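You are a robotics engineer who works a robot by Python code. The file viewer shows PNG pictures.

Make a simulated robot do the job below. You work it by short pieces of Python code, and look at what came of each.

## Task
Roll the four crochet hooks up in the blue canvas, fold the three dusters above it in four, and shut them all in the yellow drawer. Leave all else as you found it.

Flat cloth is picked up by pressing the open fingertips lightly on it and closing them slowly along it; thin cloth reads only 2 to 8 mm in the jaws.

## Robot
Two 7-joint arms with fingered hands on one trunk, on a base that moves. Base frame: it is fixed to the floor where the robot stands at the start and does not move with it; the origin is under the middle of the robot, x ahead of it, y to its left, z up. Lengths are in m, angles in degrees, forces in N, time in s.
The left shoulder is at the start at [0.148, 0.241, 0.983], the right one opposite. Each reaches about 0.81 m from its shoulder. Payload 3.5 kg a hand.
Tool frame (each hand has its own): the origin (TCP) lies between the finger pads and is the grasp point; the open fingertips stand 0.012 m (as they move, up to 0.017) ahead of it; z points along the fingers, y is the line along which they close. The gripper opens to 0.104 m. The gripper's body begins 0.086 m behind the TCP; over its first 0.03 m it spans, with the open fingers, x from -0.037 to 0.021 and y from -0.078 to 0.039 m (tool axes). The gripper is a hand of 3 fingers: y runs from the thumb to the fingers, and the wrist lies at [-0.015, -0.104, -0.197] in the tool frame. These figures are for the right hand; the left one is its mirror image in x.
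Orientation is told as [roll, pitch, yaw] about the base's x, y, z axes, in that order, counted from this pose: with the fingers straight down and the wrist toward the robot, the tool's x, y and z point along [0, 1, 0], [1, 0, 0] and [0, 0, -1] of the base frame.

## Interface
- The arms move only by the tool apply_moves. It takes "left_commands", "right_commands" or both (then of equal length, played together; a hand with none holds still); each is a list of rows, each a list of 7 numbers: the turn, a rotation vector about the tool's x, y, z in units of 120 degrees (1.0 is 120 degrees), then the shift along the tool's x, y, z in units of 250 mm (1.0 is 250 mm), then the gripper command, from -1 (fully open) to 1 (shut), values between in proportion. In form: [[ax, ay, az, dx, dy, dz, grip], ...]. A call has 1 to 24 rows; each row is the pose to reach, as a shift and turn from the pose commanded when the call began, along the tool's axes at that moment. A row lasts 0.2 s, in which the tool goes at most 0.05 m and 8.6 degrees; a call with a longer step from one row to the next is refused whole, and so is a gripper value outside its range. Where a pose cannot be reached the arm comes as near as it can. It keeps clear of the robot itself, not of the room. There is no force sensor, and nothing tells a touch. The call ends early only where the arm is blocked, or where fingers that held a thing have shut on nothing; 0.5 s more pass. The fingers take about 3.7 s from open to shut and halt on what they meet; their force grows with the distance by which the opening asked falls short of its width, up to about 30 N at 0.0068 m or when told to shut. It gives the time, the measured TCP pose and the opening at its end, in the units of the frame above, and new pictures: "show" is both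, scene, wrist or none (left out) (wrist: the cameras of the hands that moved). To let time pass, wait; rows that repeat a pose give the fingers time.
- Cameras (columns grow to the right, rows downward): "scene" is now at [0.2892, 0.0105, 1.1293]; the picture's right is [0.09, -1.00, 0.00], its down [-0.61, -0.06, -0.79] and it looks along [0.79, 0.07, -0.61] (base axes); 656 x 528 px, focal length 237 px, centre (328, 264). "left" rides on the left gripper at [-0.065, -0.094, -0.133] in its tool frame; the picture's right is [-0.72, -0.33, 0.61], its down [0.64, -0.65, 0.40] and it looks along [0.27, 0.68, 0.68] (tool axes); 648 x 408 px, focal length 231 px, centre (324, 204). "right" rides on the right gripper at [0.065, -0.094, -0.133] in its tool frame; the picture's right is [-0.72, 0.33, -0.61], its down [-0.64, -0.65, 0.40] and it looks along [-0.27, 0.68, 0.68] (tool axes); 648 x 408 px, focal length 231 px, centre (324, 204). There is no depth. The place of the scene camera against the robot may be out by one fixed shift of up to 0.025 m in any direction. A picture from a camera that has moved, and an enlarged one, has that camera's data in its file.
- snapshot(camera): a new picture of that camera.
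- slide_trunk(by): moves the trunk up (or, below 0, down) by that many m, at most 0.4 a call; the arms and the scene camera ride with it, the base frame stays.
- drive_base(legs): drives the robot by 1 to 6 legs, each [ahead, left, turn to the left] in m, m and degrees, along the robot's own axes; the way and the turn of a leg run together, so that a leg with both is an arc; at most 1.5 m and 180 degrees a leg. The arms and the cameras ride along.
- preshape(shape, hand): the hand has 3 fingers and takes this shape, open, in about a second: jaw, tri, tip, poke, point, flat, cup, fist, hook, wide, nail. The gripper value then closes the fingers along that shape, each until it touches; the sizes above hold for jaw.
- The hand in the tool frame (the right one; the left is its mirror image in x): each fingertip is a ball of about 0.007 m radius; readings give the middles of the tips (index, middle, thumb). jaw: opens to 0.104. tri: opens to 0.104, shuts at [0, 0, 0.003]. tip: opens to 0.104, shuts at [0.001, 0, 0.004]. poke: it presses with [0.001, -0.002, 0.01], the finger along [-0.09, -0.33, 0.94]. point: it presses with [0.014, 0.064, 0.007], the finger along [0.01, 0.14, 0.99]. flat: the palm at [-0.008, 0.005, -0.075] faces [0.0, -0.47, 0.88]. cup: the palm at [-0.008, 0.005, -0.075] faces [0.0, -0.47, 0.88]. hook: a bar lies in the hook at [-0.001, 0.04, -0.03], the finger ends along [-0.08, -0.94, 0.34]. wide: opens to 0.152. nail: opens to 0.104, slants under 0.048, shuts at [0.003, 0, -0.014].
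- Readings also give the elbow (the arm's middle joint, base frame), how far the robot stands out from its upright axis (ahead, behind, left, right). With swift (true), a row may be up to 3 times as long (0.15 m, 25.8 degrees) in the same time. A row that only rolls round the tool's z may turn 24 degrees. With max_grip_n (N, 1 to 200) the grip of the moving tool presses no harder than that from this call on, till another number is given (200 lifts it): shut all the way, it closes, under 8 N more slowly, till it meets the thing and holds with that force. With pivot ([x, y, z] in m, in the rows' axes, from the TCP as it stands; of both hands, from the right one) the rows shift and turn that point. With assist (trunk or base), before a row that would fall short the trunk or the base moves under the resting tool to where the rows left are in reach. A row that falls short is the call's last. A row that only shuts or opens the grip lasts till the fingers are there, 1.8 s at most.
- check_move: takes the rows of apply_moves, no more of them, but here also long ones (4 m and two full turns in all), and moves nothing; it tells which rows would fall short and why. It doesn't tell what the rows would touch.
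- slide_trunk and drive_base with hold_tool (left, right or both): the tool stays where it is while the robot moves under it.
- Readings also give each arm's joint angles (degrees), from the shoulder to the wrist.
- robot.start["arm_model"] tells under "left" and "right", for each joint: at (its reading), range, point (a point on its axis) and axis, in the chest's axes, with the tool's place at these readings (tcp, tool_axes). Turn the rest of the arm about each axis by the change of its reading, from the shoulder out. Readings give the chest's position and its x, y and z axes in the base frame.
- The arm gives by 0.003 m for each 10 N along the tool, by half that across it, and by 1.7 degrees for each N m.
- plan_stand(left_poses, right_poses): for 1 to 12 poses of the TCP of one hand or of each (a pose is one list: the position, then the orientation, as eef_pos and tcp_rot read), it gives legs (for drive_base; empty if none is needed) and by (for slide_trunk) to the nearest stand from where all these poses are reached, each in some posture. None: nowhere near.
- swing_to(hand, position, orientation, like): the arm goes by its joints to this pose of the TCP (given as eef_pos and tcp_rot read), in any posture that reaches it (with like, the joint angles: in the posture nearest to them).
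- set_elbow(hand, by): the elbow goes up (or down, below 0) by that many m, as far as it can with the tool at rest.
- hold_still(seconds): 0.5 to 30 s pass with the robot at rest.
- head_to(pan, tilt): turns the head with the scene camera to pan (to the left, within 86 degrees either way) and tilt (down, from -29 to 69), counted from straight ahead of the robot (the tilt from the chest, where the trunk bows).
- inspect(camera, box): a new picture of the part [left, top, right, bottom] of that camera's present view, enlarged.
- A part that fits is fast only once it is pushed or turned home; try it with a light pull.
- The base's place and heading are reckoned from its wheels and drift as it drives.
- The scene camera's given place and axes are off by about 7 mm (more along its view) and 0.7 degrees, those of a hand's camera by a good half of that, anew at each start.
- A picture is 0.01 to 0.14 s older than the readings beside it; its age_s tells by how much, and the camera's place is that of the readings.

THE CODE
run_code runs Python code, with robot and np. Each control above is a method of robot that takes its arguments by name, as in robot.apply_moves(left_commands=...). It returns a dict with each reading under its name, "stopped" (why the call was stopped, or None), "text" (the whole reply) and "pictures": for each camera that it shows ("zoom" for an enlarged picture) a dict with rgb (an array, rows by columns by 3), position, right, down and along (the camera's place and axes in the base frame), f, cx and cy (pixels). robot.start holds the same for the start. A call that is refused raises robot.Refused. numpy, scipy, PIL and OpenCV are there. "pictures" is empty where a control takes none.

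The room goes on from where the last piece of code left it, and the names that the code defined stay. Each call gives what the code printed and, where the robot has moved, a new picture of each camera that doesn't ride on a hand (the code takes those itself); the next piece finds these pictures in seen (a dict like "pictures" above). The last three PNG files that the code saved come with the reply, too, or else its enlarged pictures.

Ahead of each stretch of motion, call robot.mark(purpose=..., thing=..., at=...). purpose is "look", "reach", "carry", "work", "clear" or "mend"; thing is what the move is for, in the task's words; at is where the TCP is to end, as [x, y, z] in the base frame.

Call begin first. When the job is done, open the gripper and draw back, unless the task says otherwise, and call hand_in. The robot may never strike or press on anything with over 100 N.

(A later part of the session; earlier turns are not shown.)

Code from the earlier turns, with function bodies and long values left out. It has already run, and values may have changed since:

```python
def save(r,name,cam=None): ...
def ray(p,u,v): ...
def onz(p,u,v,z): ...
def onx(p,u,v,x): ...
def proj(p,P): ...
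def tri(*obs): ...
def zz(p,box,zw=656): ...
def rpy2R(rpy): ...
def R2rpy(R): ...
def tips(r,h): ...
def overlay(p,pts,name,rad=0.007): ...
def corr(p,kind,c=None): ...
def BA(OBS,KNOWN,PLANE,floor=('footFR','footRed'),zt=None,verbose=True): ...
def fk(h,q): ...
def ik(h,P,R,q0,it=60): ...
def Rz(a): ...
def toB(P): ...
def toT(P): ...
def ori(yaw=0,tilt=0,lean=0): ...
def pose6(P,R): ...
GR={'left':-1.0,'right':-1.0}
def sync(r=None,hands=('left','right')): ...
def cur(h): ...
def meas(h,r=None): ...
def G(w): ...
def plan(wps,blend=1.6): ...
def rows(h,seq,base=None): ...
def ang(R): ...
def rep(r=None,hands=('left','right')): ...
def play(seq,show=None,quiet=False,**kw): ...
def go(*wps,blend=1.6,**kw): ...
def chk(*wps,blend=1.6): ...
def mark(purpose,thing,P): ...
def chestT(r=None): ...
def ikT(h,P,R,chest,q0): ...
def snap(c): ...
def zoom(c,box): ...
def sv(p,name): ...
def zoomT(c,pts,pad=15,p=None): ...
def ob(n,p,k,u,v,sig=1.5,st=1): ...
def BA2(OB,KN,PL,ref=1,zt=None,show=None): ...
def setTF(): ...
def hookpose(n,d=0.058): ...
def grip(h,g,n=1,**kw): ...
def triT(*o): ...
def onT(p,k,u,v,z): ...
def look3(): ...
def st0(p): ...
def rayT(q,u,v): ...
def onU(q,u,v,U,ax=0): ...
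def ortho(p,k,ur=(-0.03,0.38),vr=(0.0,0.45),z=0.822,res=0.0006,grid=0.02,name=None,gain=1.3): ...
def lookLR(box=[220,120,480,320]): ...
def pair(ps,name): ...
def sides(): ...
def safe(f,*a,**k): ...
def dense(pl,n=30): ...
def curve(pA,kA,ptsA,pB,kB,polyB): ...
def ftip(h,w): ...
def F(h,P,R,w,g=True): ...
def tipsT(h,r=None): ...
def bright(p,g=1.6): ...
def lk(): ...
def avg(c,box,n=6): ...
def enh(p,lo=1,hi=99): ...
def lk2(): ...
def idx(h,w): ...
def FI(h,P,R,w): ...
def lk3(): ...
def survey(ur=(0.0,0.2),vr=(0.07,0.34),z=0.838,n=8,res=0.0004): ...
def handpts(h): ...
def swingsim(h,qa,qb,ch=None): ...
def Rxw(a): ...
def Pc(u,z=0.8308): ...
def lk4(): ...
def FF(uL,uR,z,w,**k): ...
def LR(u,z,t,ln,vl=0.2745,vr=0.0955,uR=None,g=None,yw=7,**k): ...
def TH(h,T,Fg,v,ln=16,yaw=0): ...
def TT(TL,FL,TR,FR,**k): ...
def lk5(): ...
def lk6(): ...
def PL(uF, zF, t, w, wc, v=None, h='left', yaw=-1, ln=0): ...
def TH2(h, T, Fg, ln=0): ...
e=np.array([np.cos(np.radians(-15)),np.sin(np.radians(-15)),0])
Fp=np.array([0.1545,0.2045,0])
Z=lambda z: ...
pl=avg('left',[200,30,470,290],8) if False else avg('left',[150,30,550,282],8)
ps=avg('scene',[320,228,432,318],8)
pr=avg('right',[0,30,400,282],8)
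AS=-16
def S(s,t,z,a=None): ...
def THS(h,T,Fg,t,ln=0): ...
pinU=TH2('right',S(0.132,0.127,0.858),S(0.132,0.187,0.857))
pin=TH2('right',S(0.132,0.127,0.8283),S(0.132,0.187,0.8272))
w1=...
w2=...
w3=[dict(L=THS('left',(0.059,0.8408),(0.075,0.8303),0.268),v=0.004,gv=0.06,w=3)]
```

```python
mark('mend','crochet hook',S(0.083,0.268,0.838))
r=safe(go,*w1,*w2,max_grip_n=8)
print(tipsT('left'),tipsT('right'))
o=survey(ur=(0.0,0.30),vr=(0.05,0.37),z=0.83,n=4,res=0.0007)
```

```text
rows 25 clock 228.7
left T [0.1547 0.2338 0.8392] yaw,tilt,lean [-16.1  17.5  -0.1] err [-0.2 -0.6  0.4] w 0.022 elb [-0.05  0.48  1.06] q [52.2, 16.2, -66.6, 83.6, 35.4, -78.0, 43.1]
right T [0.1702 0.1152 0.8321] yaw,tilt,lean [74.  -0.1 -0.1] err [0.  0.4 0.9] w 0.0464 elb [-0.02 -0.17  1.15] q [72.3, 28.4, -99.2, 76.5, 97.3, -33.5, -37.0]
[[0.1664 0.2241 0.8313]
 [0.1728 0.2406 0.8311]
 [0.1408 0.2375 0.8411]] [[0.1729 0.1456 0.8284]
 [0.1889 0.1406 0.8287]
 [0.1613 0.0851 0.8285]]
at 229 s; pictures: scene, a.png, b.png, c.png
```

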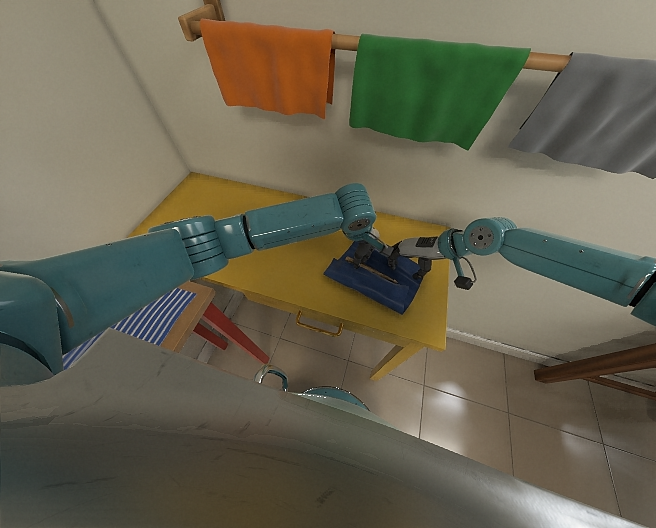

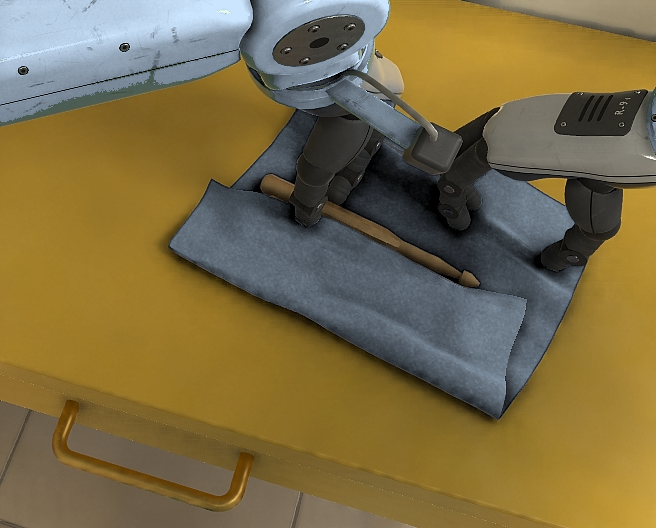

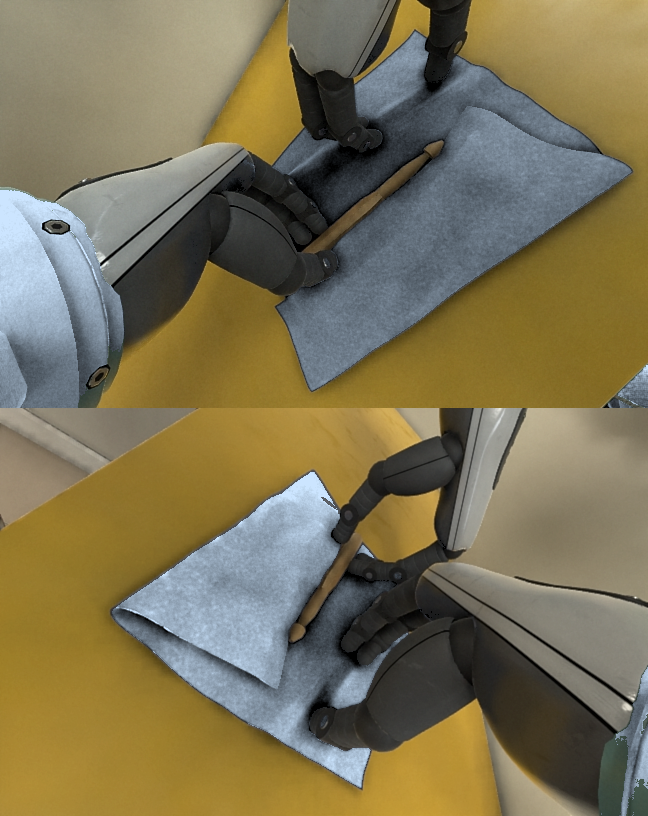

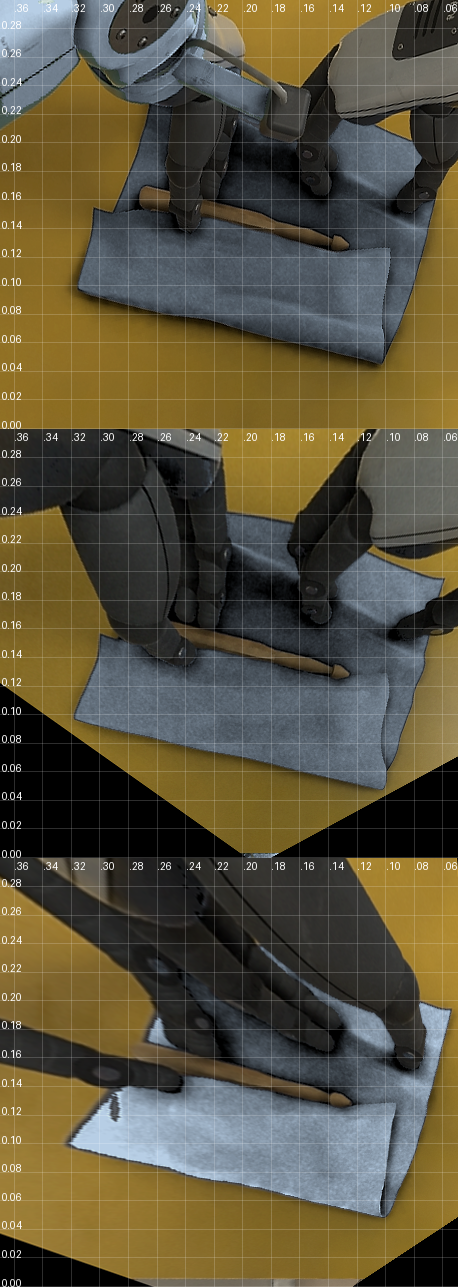

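```python
r=safe(go,dict(L=THS('left',(0.067,0.8412),(0.088,0.8303),0.268),v=0.003,gv=0.05,w=2.5),dict(L=THS('left',(0.062,0.8408),(0.077,0.8303),0.268),v=0.003,gv=0.05,w=2.5),max_grip_n=8)
print(tipsT('left'),tipsT('right'))
o=survey(ur=(0.0,0.30),vr=(0.05,0.37),z=0.83,n=4,res=0.0007)
```

```text
rows 8 clock 230.8
left T [0.143  0.237  0.8385] yaw,tilt,lean [-16.   32.    0.1] err [ 0.4 -0.9  0.2] w 0.0137 elb [-0.03  0.45  1.08] q [56.3, 9.6, -65.1, 69.4, 45.8, -86.1, 35.5]
[[0.149  0.2288 0.8327]
 [0.155  0.2444 0.8289]
 [0.1359 0.2381 0.8417]] [[0.1732 0.1457 0.8286]
 [0.1892 0.1407 0.8288]
 [0.1616 0.0851 0.8286]]
at 231 s; pictures: scene, a.png, b.png, c.png
```

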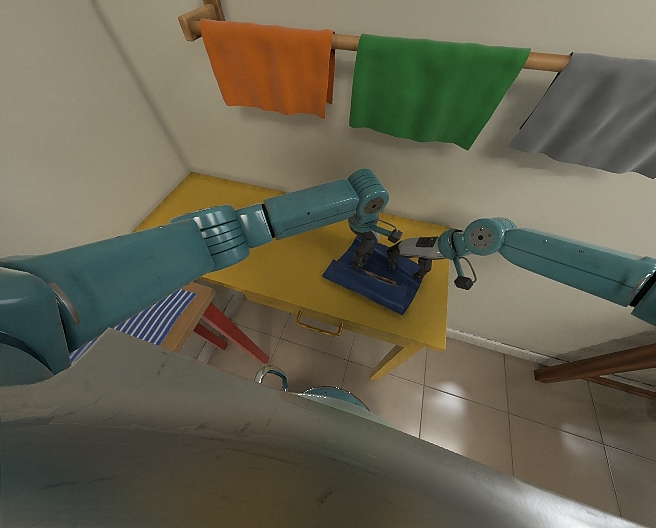

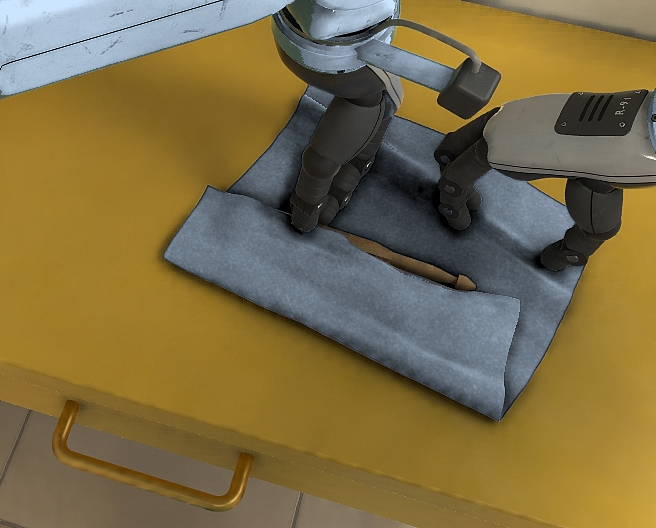

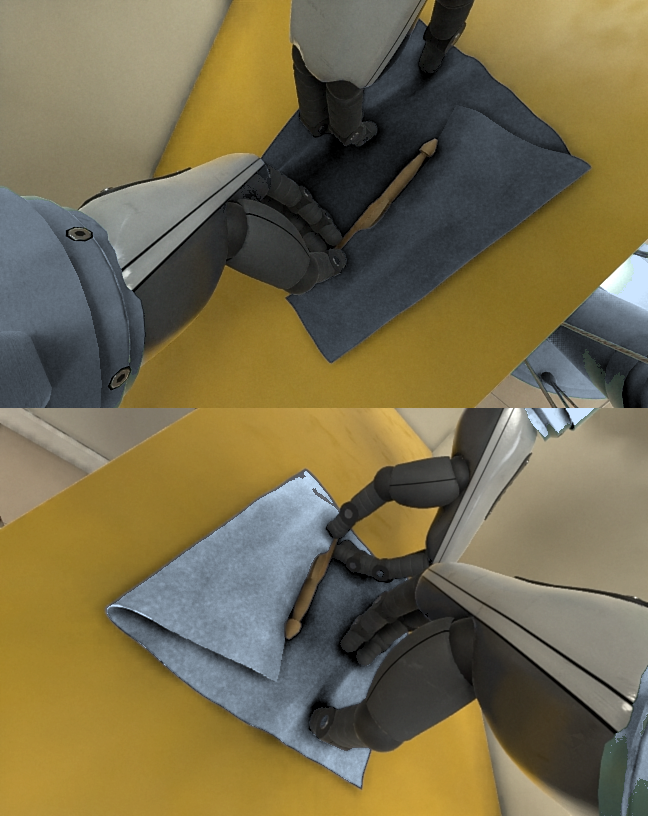

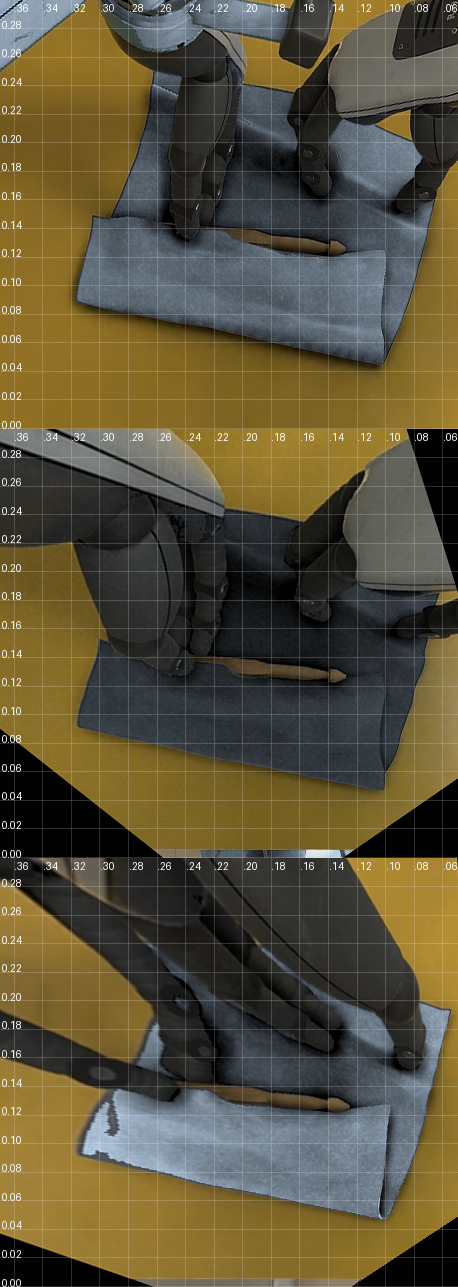

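```python
RP=lambda s,zt,zf,tf=0.180:TH2('right',S(s,tf-0.058,zt),S(s,tf,zf))
w4=[dict(R=RP(0.128,0.834,0.8315,0.185),v=0.006),dict(R=RP(0.10,0.835,0.8298),v=0.01),dict(R=RP(0.076,0.835,0.8298),v=0.004)]
chk(*w4)
mark('mend','crochet hook',S(0.076,0.15,0.836))
r=safe(go,*w4)
print(tipsT('left'),tipsT('right'))
o=survey(ur=(0.0,0.30),vr=(0.05,0.37),z=0.83,n=4,res=0.0007)
```

```text
12 rows: every row is in reach
right fingertips at the last pose, as now bent (base frame): [[0.729, -0.073, 0.83], [0.745, -0.079, 0.83], [0.713, -0.132, 0.835]]
clock: 233.4
left_eef_pos: [0.7621, 0.0061, 0.8384]
left_tcp_rot: [0.1, 32.0, -20.8]
left_width: 0.0053
left_shape: jaw
left_fingertips: [[-0.0065, 0.0056, 0.0033], [0.0101, 0.0085, 0.0043], [0.0001, -0.0083, 0.0026]]
left_joint angles: [57.3, 10.1, -66.9, 69.5, 47.2, -85.3, 36.4]
left_elbow: [0.613, 0.236, 1.083]
right_eef_pos: [0.7249, -0.1037, 0.8362]
right_tcp_rot: [-0.1, 4.3, 69.5]
right_width: 0.0422
right_shape: jaw
right_fingertips: [[0.006, 0.0291, 0.0046], [-0.0105, 0.0284, 0.0039], [-0.0006, -0.0311, 0.0029]]
right_joint angles: [77.3, 30.5, -107.5, 91.7, 79.3, -32.5, -11.9]
right_elbow: [0.568, -0.4, 1.167]
right joints allow a turn about the tool's z of: [0.0, -100.0]
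trunk travel left (down, up): [-0.354, 0.4]
robot x, y, heading: [0.2908, -0.0104, -5.2]
stands out: [0.55, 0.24, 0.34, 0.44]
chest position: [0.3243, -0.0067, 1.2603]
chest axes: [[0.9921, -0.0897, -0.088], [0.0901, 0.9959, 0.0], [0.0876, -0.0079, 0.9961]]
head pan, tilt: [18.0, 57.9]
stopped in row 12 (left hand): the held thing left the tool; the commanded pose is now the measured one
right T [0.1155 0.1242 0.8362] yaw,tilt,lean [74.4  4.3 -0.1] err [ 0.7 -0.4  0.3] w 0.0422 elb [-0.02 -0.18  1.17] q [77.3, 30.5, -107.5, 91.7, 79.3, -32.5, -11.9]
STOPPED stopped in row 12 (left hand): the held thing left the tool; the commanded pose is now the measured one
[[0.1443 0.2298 0.8326]
 [0.1507 0.2452 0.8303]
 [0.1351 0.2392 0.8406]] [[0.1174 0.1535 0.8294]
 [0.1331 0.1484 0.8302]
 [0.1077 0.094  0.8356]]
at 234 s; pictures: scene, a.png, b.png, c.png
```

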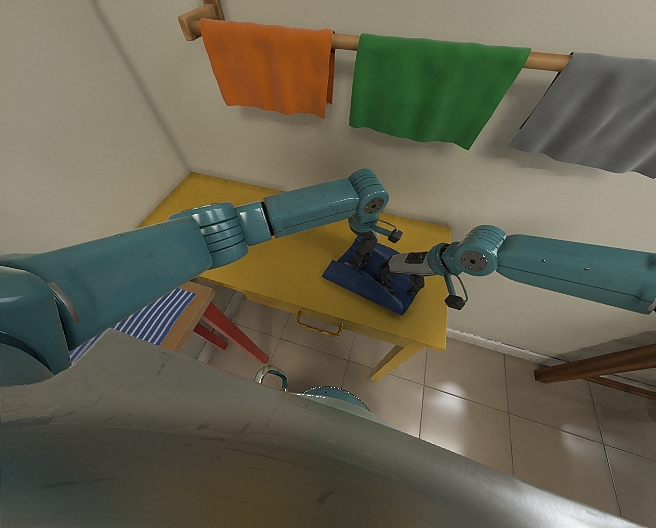

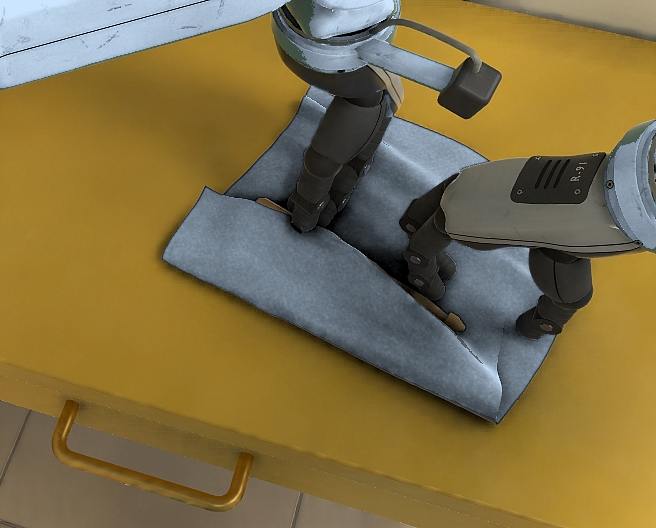

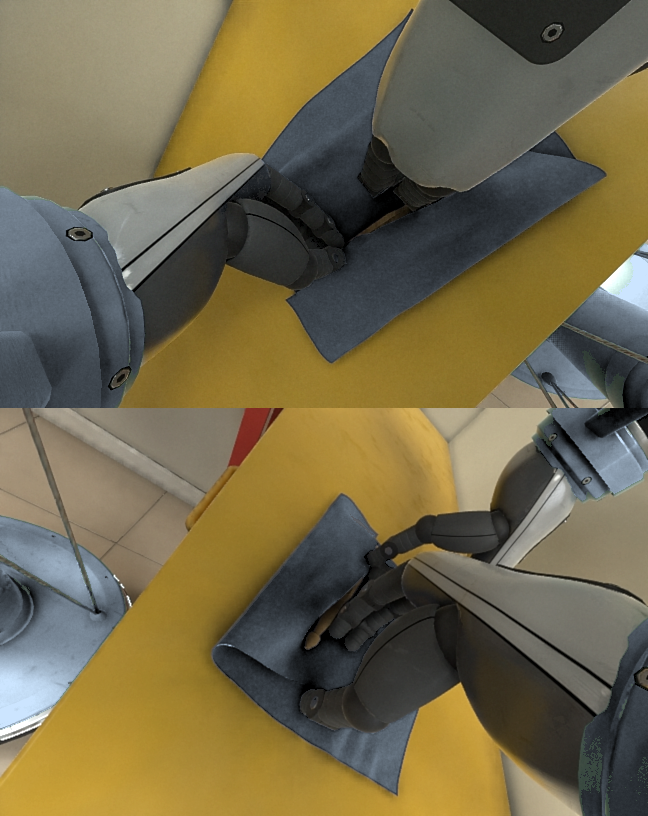

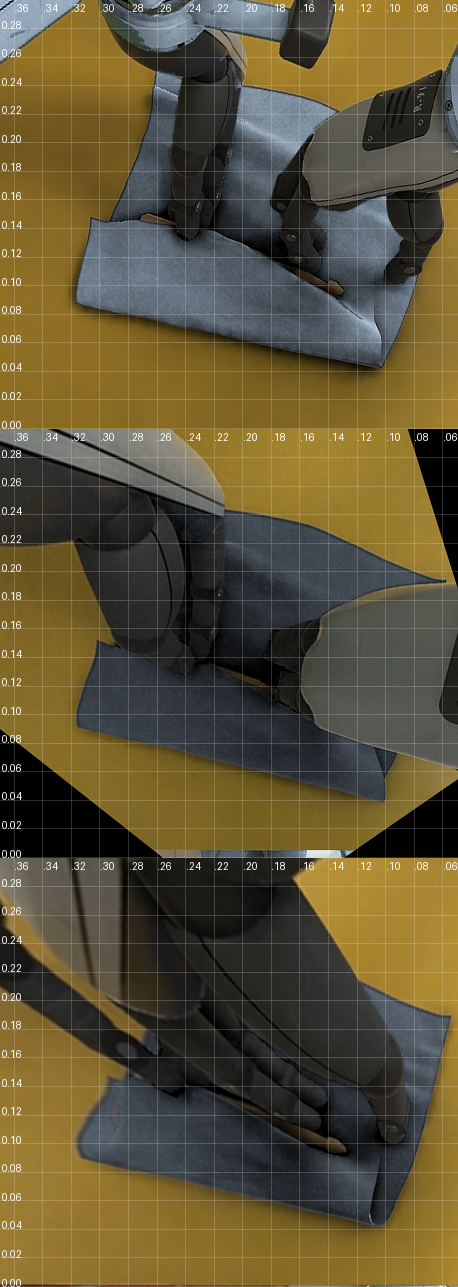

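```python
print(GR)
PLc,RLc=cur('left');es=S(1,0,0)
mark('work','blue canvas',PLc+0.018*es+Z(0.014))
r=safe(go,dict(L=(None,None,1.0),gv=1,n=1),dict(L=(PLc+0.004*es+Z(0.012),None,None),v=0.005),dict(L=(PLc+0.016*es+Z(0.02),None,None),v=0.005),max_grip_n=8)
print(tipsT('left'),tipsT('right'))
o=survey(ur=(0.0,0.30),vr=(0.05,0.37),z=0.83,n=4,res=0.0007)
```

```text
{'left': 0.9267339726230632, 'right': 0.15898775197711118}
clock: 235.4
left_eef_pos: [0.7734, 0.0017, 0.8561]
left_tcp_rot: [0.1, 32.0, -20.8]
left_width: 0.0
left_shape: jaw
left_fingertips: [[-0.0062, 0.0041, 0.0041], [0.0114, 0.0038, 0.0039], [0.001, -0.0042, 0.0027]]
left_joint angles: [59.6, 8.7, -65.8, 67.5, 48.2, -86.8, 35.2]
left_elbow: [0.619, 0.228, 1.093]
right_eef_pos: [0.7248, -0.1038, 0.8362]
right_tcp_rot: [-0.1, 4.2, 69.5]
right_width: 0.0426
right_shape: jaw
right_fingertips: [[0.006, 0.0291, 0.0046], [-0.0105, 0.0284, 0.0039], [-0.0006, -0.0311, 0.0029]]
right_joint angles: [77.3, 30.5, -107.5, 91.6, 79.4, -32.5, -12.0]
right_elbow: [0.568, -0.4, 1.167]
left joints allow a turn about the tool's z of: [60.0, -60.0]
trunk travel left (down, up): [-0.354, 0.4]
robot x, y, heading: [0.2907, -0.0104, -5.2]
stands out: [0.56, 0.24, 0.34, 0.44]
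chest position: [0.3242, -0.0067, 1.2603]
chest axes: [[0.9921, -0.0897, -0.0879], [0.0901, 0.9959, 0.0], [0.0876, -0.0079, 0.9961]]
head pan, tilt: [18.0, 57.9]
stopped in row 8 (left hand): the held thing left the tool; the commanded pose is now the measured one
left T [0.1548 0.2334 0.8561] yaw,tilt,lean [-16.   32.    0.1] err [-3.2 -0.1 -2.2] w 0.0 elb [-0.02  0.45  1.09] q [59.6, 8.7, -65.8, 67.5, 48.2, -86.8, 35.2]
STOPPED stopped in row 8 (left hand): the held thing left the tool; the commanded pose is now the measured one
[[0.1543 0.2271 0.8504]
 [0.159  0.2441 0.8508]
 [0.1503 0.2357 0.856 ]] [[0.1173 0.1534 0.8295]
 [0.133  0.1483 0.8302]
 [0.1076 0.0939 0.8356]]
at 240 s; pictures: scene, a.png, b.png, c.png
```

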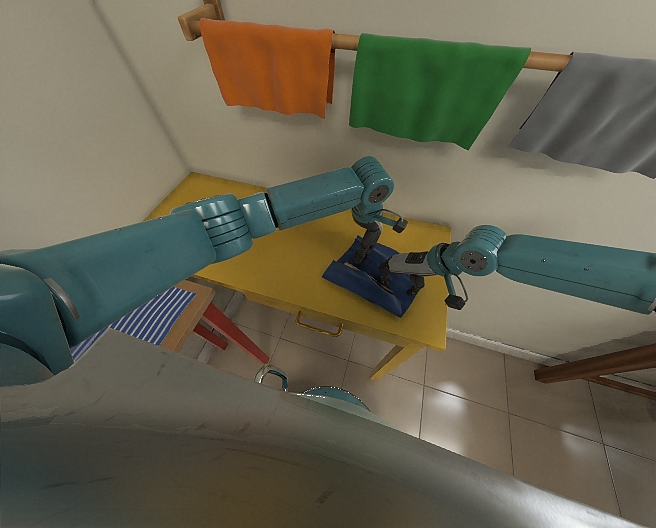

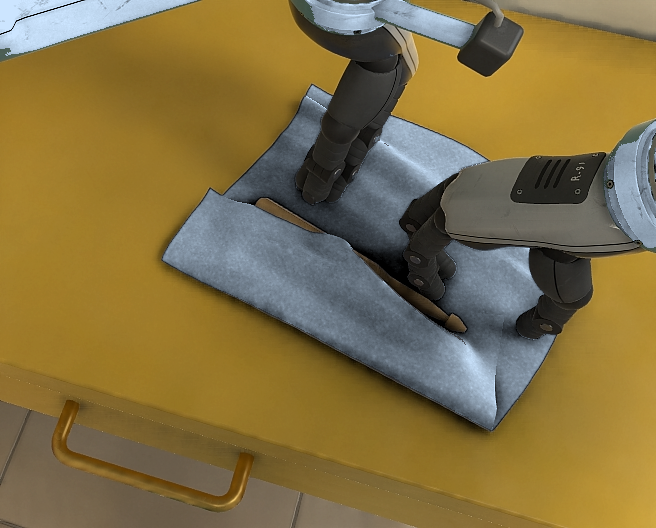

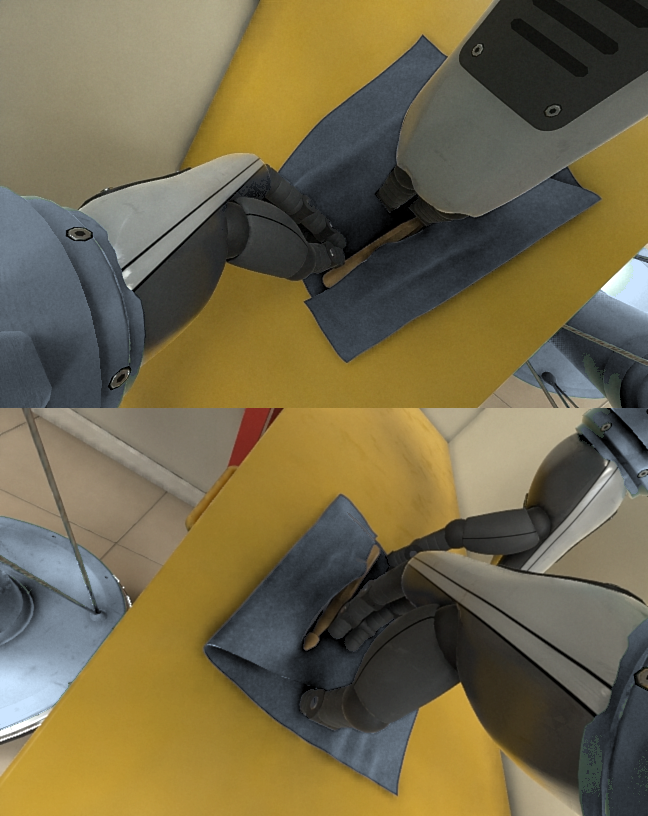

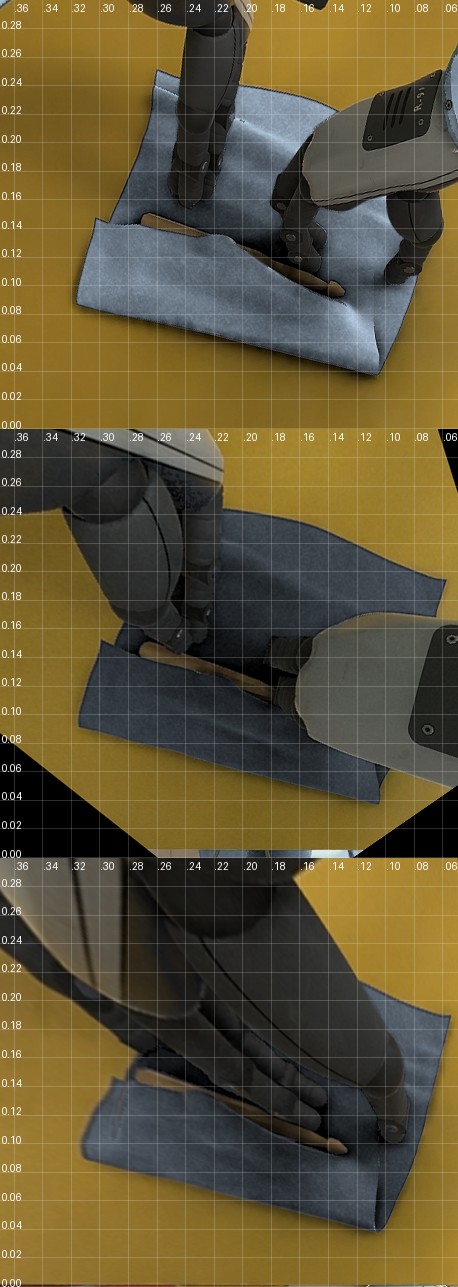

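```python
mark('mend','blue canvas',S(0.068,0.262,0.838))
w5=[dict(L=THS('left',(0.038,0.855),(0.088,0.842),0.262),v=0.012,gv=0.11),
    dict(L=THS('left',(0.034,0.8405),(0.082,0.8305),0.262),v=0.008),
    dict(L=THS('left',(0.056,0.8403),(0.079,0.8300),0.262),v=0.003,gv=0.06,w=2.5)]
r=safe(go,*w5,max_grip_n=8)
print(tipsT('left'),tipsT('right'))
o=survey(ur=(0.0,0.30),vr=(0.05,0.37),z=0.83,n=4,res=0.0007)
```

```text
rows 18 clock 244.1
left T [0.1388 0.2324 0.8391] yaw,tilt,lean [-15.9  22.1   0.2] err [ 0.2 -0.4  0.8] w 0.0144 elb [-0.04  0.48  1.07] q [53.1, 15.3, -67.5, 83.1, 38.7, -81.8, 43.5]
[[0.1448 0.2244 0.832 ]
 [0.1538 0.2392 0.8307]
 [0.1287 0.2356 0.8417]] [[0.1173 0.1534 0.8295]
 [0.133  0.1483 0.8302]
 [0.1076 0.0939 0.8356]]
at 244 s; pictures: scene, a.png, b.png, c.png
```

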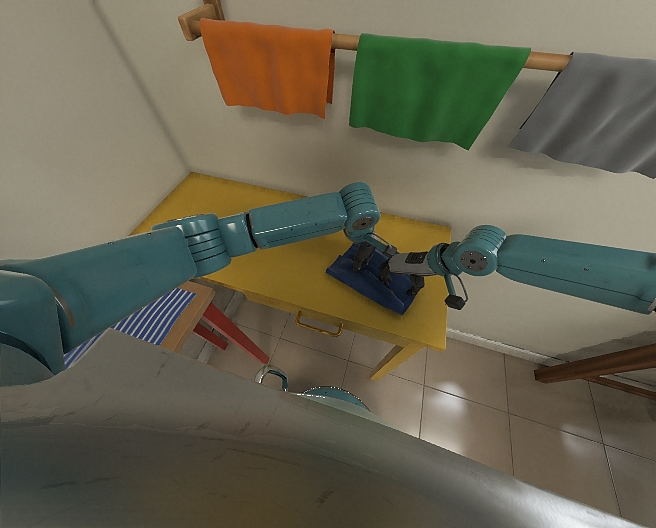

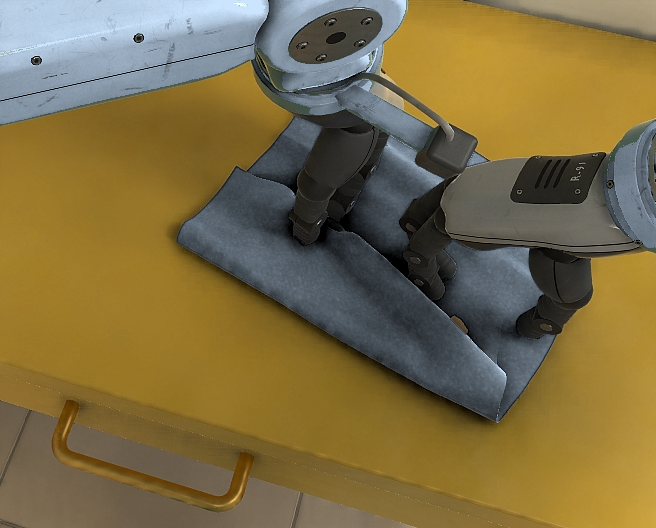

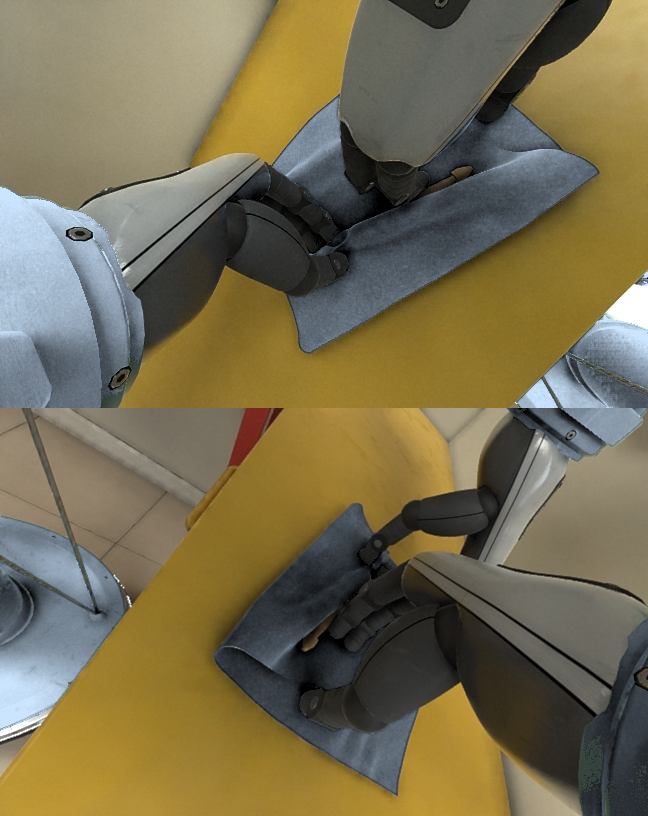

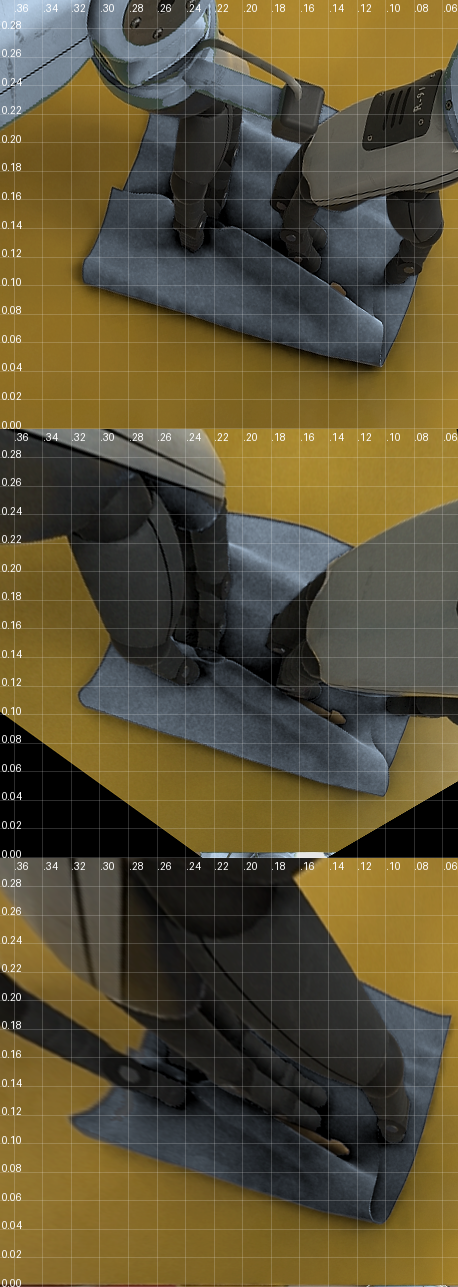

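```python
Lp=THS('left',(0.054,0.8405),(0.081,0.8280),0.262);Rp=RP(0.079,0.8285,0.8272)
C0=S(0.09,0.22,0)
def rot(p,a,C=C0,d=(0,0,0)):return (C+Rz(a)@(p[0]-C)+np.array(d),Rz(a)@p[1],p[2])
def spin(tot,d=(0,0,0),n=10):return [dict(L=rot(Lp,tot*k/n,d=np.array(d)*k/n),R=rot(Rp,tot*k/n,d=np.array(d)*k/n),w=5,v=0.012) for k in range(1,n+1)]
for tot,d in((-90,(0,0,0)),(-110,(0,0,0)),(-130,(0,0,0)),(-164,(-0.03,0,0))):
    print(tot);chk(dict(L=Lp,R=Rp),*spin(tot,d))
```

```text
-90
21 rows: every row is in reach
left fingertips at the last pose, as now bent (base frame): [[0.8, -0.045, 0.831], [0.815, -0.055, 0.829], [0.812, -0.029, 0.84]]
right fingertips at the last pose, as now bent (base frame): [[0.731, -0.014, 0.827], [0.725, -0.03, 0.827], [0.674, 0.001, 0.829]]
-110
25 rows: every row is in reach
left fingertips at the last pose, as now bent (base frame): [[0.798, -0.058, 0.831], [0.808, -0.072, 0.829], [0.815, -0.048, 0.84]]
right fingertips at the last pose, as now bent (base frame): [[0.743, -0.005, 0.827], [0.732, -0.018, 0.827], [0.694, 0.029, 0.829]]
-130
29 rows: every row is in reach
left fingertips at the last pose, as now bent (base frame): [[0.791, -0.069, 0.831], [0.796, -0.086, 0.829], [0.81, -0.065, 0.84]]
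right fingertips at the last pose, as now bent (base frame): [[0.757, -0.001, 0.827], [0.742, -0.01, 0.827], [0.723, 0.047, 0.829]]
-164
36 rows: right hand would fall short: row 21, 22, 23, 24 (row 21: joint 2 at its end (1 is at the shoulder); short by 0.004 m and 4.0 degrees; the last pose is in reach with the trunk moved by -0.25 m; with assist the robot looks for a place from which the rows are in reach)
left fingertips at the last pose, as now bent (base frame): [[0.742, -0.079, 0.831], [0.737, -0.095, 0.829], [0.76, -0.086, 0.84]]
right fingertips at the last pose, as now bent (base frame): [[0.752, -0.004, 0.827], [0.735, -0.002, 0.827], [0.751, 0.056, 0.829]]
at 244 s; pictures: scene
```

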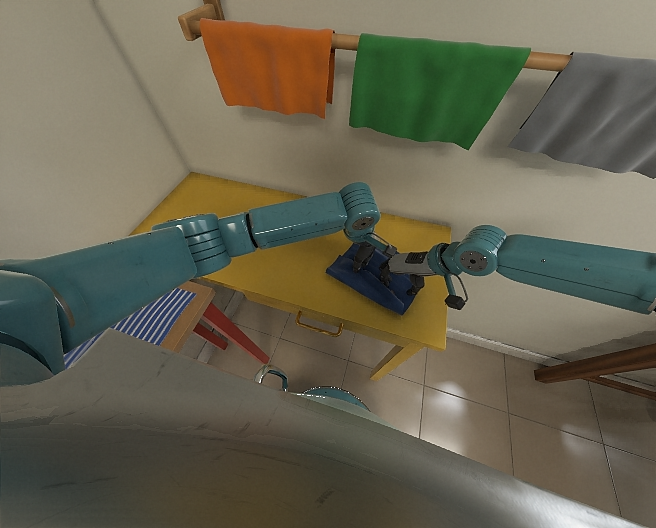

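```python
def spin2(tot,d,n=12):
    out=[]
    for k in range(1,n+1):
        f=k/n;dd=np.array([d[0]*max(0,(f-0.55)/0.45)**1.5,d[1]*f,0]);out.append(dict(L=rot(Lp,tot*f,d=dd),R=rot(Rp,tot*f,d=dd),w=5,v=0.012))
    return out
for tot,d in((-164,(-0.06,0)),(-164,(-0.06,-0.03)),(-164,(-0.03,-0.04)),(-164,(0,-0.03)),(-150,(-0.03,-0.02)),(-145,(-0.02,0))):
    print(tot,d);seq=plan([dict(L=Lp,R=Rp),*spin2(tot,d)]);n=len(seq['left']);idx=np.unique(np.linspace(0,n-1,24).round().astype(int))
    print(robot.check_move(**{h+'_commands':rows(h,[sq[i] for i in idx]) for h,sq in seq.items()})['text'].split('fingertips')[0])
```

```text
-164 (-0.06, 0)
right hand would fall short: row 22, 23, 24 (row 22: joint 2 at its end (1 is at the shoulder); short by 0.003 m and 12.0 degrees; the last pose is in reach with the trunk moved by -0.25 m; with assist the robot looks for a place from which the rows are in reach)
left 
-164 (-0.06, -0.03)
right hand would fall short: row 24 (row 24: joint 2 at its end (1 is at the shoulder); short by 0.001 m and 4.0 degrees; the last pose is in reach with the trunk moved by -0.2 m; with assist the robot looks for a place from which the rows are in reach)
left 
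-164 (-0.03, -0.04)
left hand would fall short: row 16, 17, 18, 19, 20, 21, 22, 23 (row 16: joint 2 at its end (1 is at the shoulder); short by 0.006 m and 5.0 degrees; the last pose is in reach with the trunk moved by -0.1 m; with assist the robot looks for a place from which the rows are in reach)
right hand would fall short: row 23, 24 (row 23: the arm would meet the other arm; short by 0.003 m and 4.0 degrees; the last pose is in reach with the trunk moved by -0.25 m; with assist the robot looks for a place from which the rows are in reach)
left 
-164 (0, -0.03)
left hand would fall short: row 16, 17, 18, 19, 20, 21, 22, 23, 24 (row 16: the arm is stretched; short by 0.006 m and 5.0 degrees; the last pose is in reach with the trunk moved by -0.15 m; with assist the robot looks for a place from which the rows are in reach)
right hand would fall short: row 22, 23, 24 (row 22: the arm would meet the other arm; short by 0.012 m and 10.0 degrees; the last pose is in reach with the trunk moved by -0.25 m; with assist the robot looks for a place from which the rows are in reach)
left 
-150 (-0.03, -0.02)
every row is in reach
left 
-145 (-0.02, 0)
right hand would fall short: row 23, 24 (row 23: joint 2 at its end (1 is at the shoulder); short by 0.005 m and 5.0 degrees; the last pose is in reach with the trunk moved by -0.25 m; with assist the robot looks for a place from which the rows are in reach)
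left
at 244 s; pictures: scene
```

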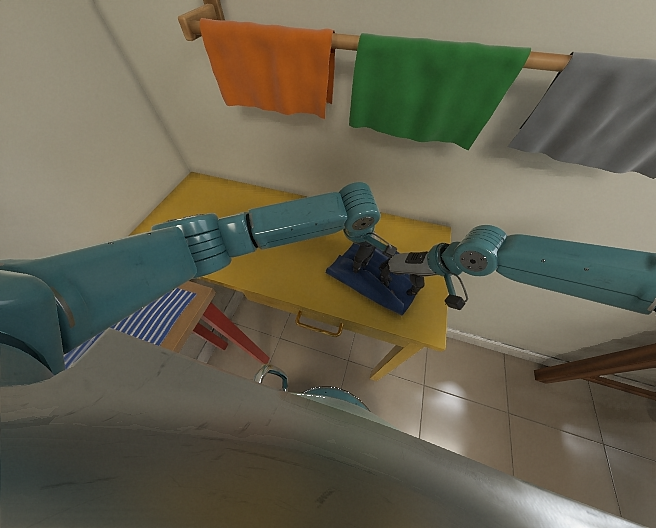

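```python
ws=spin2(-148,(-0.03,-0.02))
mark('work','blue canvas',ws[-1]['L'][0])
r=safe(go,dict(L=Lp,R=Rp,v=0.004),*ws[:4],max_grip_n=8)
print(tipsT('left'),tipsT('right'))
o=survey(ur=(0.0,0.30),vr=(0.03,0.35),z=0.83,n=3,res=0.0007)
```

```text
rows 13 clock 247.2
left T [0.1766 0.2161 0.8375] yaw,tilt,lean [-65.4  23.3   0. ] err [ 0.1 -0.4  0.2] w 0.016 elb [-0.01  0.44  1.1 ] q [62.0, 6.8, -71.5, 60.4, 58.8, -71.7, -16.2]
right T [0.08   0.1617 0.8322] yaw,tilt,lean [24.4  0.1  0.3] err [-0.1  0.3  0.9] w 0.0426 elb [-0.07 -0.17  1.07] q [51.7, 27.1, -87.1, 108.9, 15.0, -67.9, 65.3]
[[0.1758 0.2029 0.8276]
 [0.1917 0.2094 0.8274]
 [0.1699 0.2302 0.841 ]] [[0.104  0.1792 0.8276]
 [0.1102 0.1638 0.8282]
 [0.052  0.1483 0.8294]]
at 247 s; pictures: scene, a.png, b.png, c.png
```

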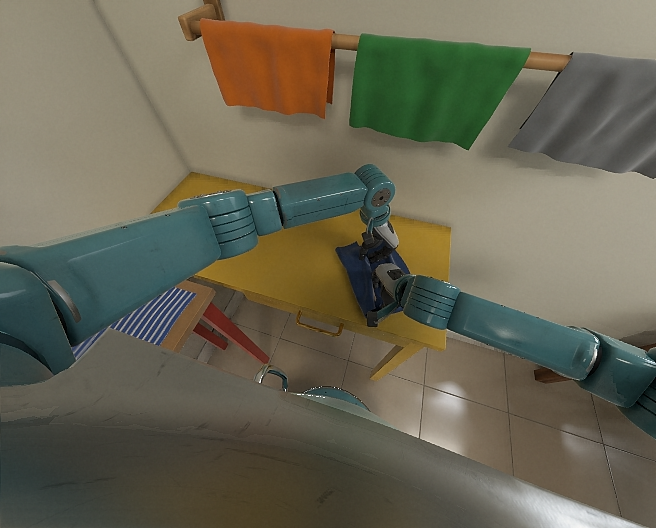

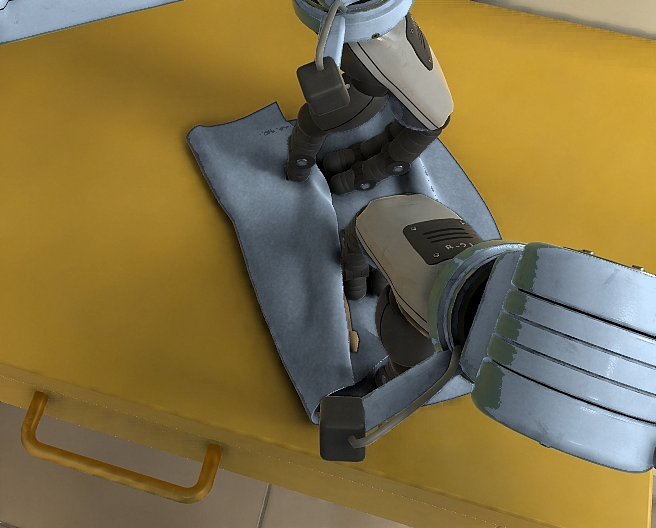

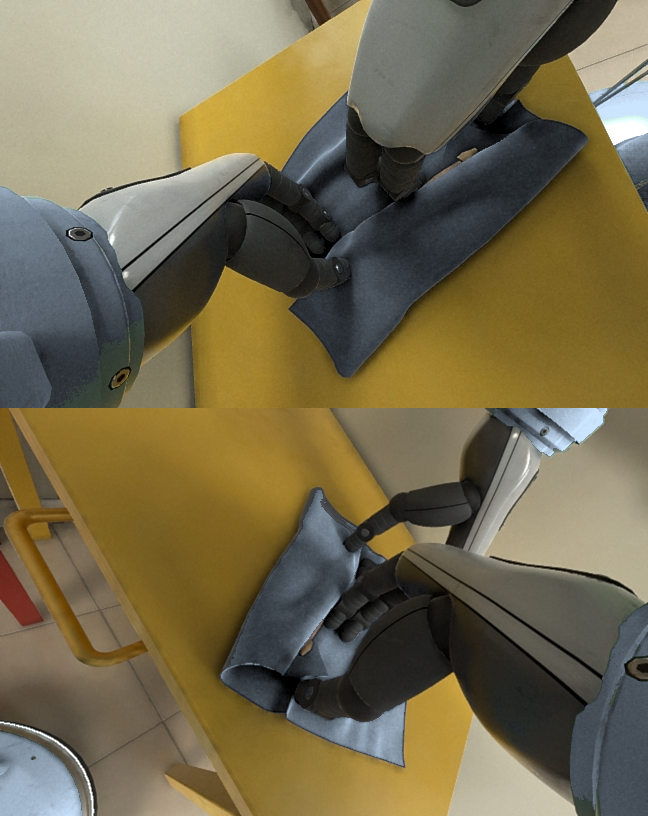

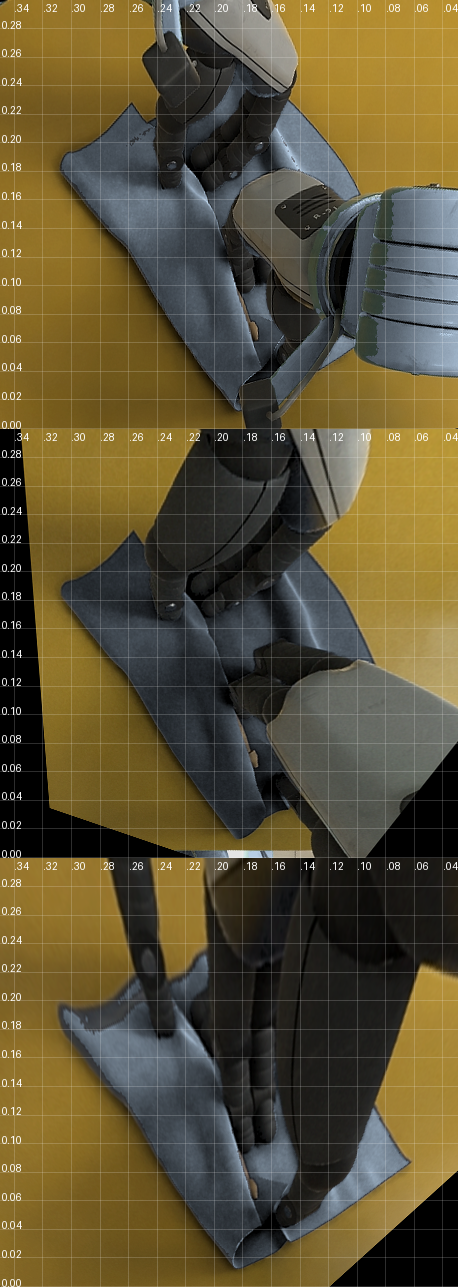

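```python
r=safe(go,*ws[4:8],max_grip_n=8)
print(tipsT('left'),tipsT('right'))
o=survey(ur=(0.0,0.30),vr=(0.03,0.35),z=0.83,n=3,res=0.0007)
```

```text
rows 12 clock 250.2
left T [0.19   0.1745 0.8377] yaw,tilt,lean [-114.8   23.1   -0.3] err [-0.  -0.3  0.4] w 0.016 elb [-0.01  0.34  1.14] q [70.0, -11.1, -79.2, 28.7, 78.4, -72.7, -77.7]
right T [0.0851 0.2117 0.8327] yaw,tilt,lean [-24.6   0.    0. ] err [-0.2 -0.3  1.4] w 0.0429 elb [-0.08 -0.03  1.02] q [43.0, 0.7, -78.5, 89.2, 0.6, -103.3, 97.9]
[[0.1794 0.1666 0.8279]
 [0.1947 0.1587 0.8276]
 [0.1964 0.188  0.8404]] [[0.114  0.205  0.8281]
 [0.1065 0.1903 0.8288]
 [0.0566 0.2241 0.8298]]
at 250 s; pictures: scene, a.png, b.png, c.png
```

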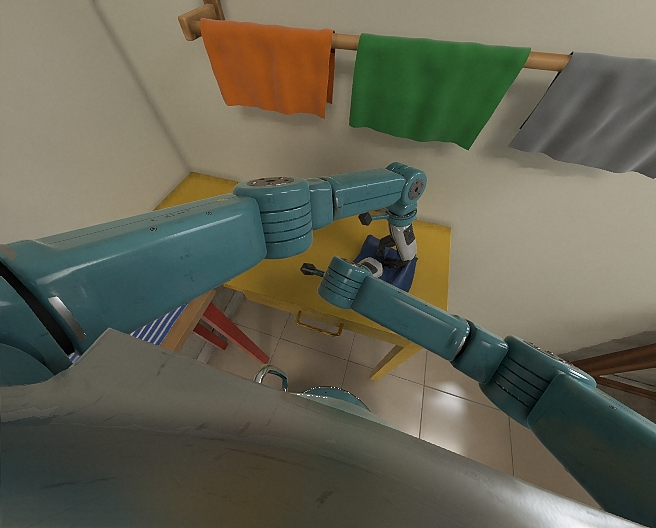

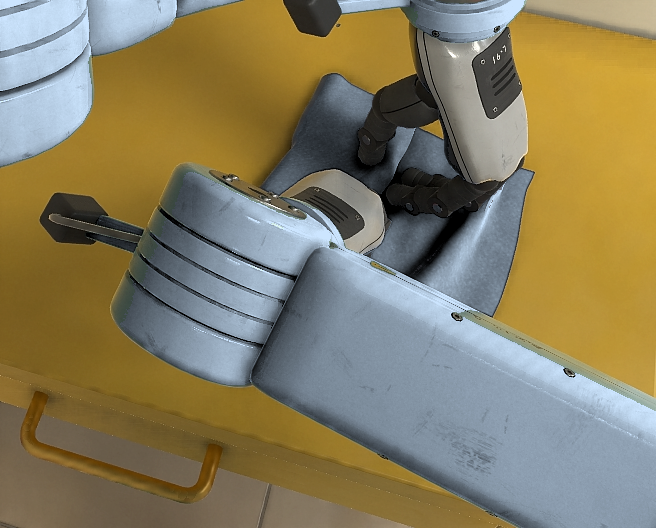

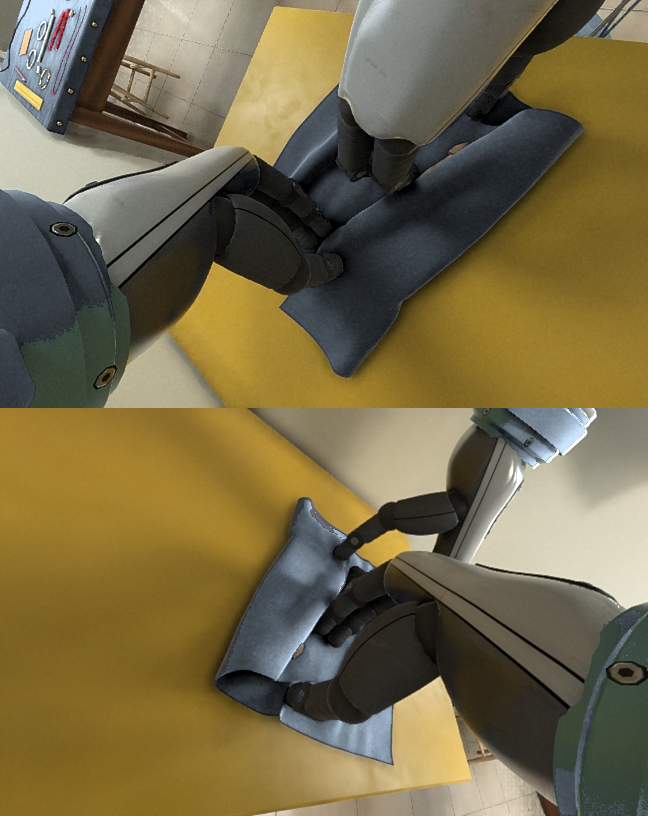

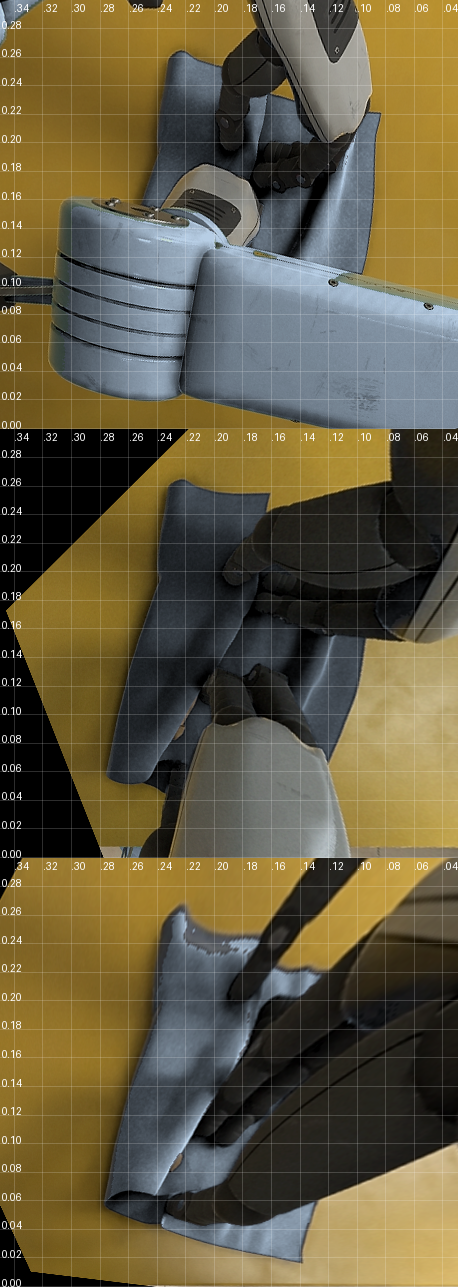

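```python
r=safe(go,*ws[8:],max_grip_n=8)
print(tipsT('left'),tipsT('right'))
o=survey(ur=(-0.02,0.28),vr=(0.03,0.35),z=0.83,n=3,res=0.0007)
```

```text
rows 12 clock 253.6
left T [0.1492 0.1325 0.8379] yaw,tilt,lean [-164.    23.1    0. ] err [0.4 0.4 0.6] w 0.0156 elb [-0.01  0.31  1.15] q [73.9, -16.2, -99.2, 33.1, 94.3, -77.0, -115.0]
right T [0.1082 0.2349 0.8328] yaw,tilt,lean [-74.1   0.1   0. ] err [-0.6 -0.8  1.5] w 0.0433 elb [-0.06  0.09  1.1 ] q [58.7, -23.1, -85.5, 42.7, 30.5, -107.7, 140.9]
[[0.1362 0.1353 0.828 ]
 [0.1403 0.1186 0.8279]
 [0.1645 0.1364 0.8415]] [[0.1219 0.2086 0.8281]
 [0.1059 0.2047 0.8289]
 [0.0991 0.2647 0.83  ]]
at 254 s; pictures: scene, a.png, b.png, c.png
```

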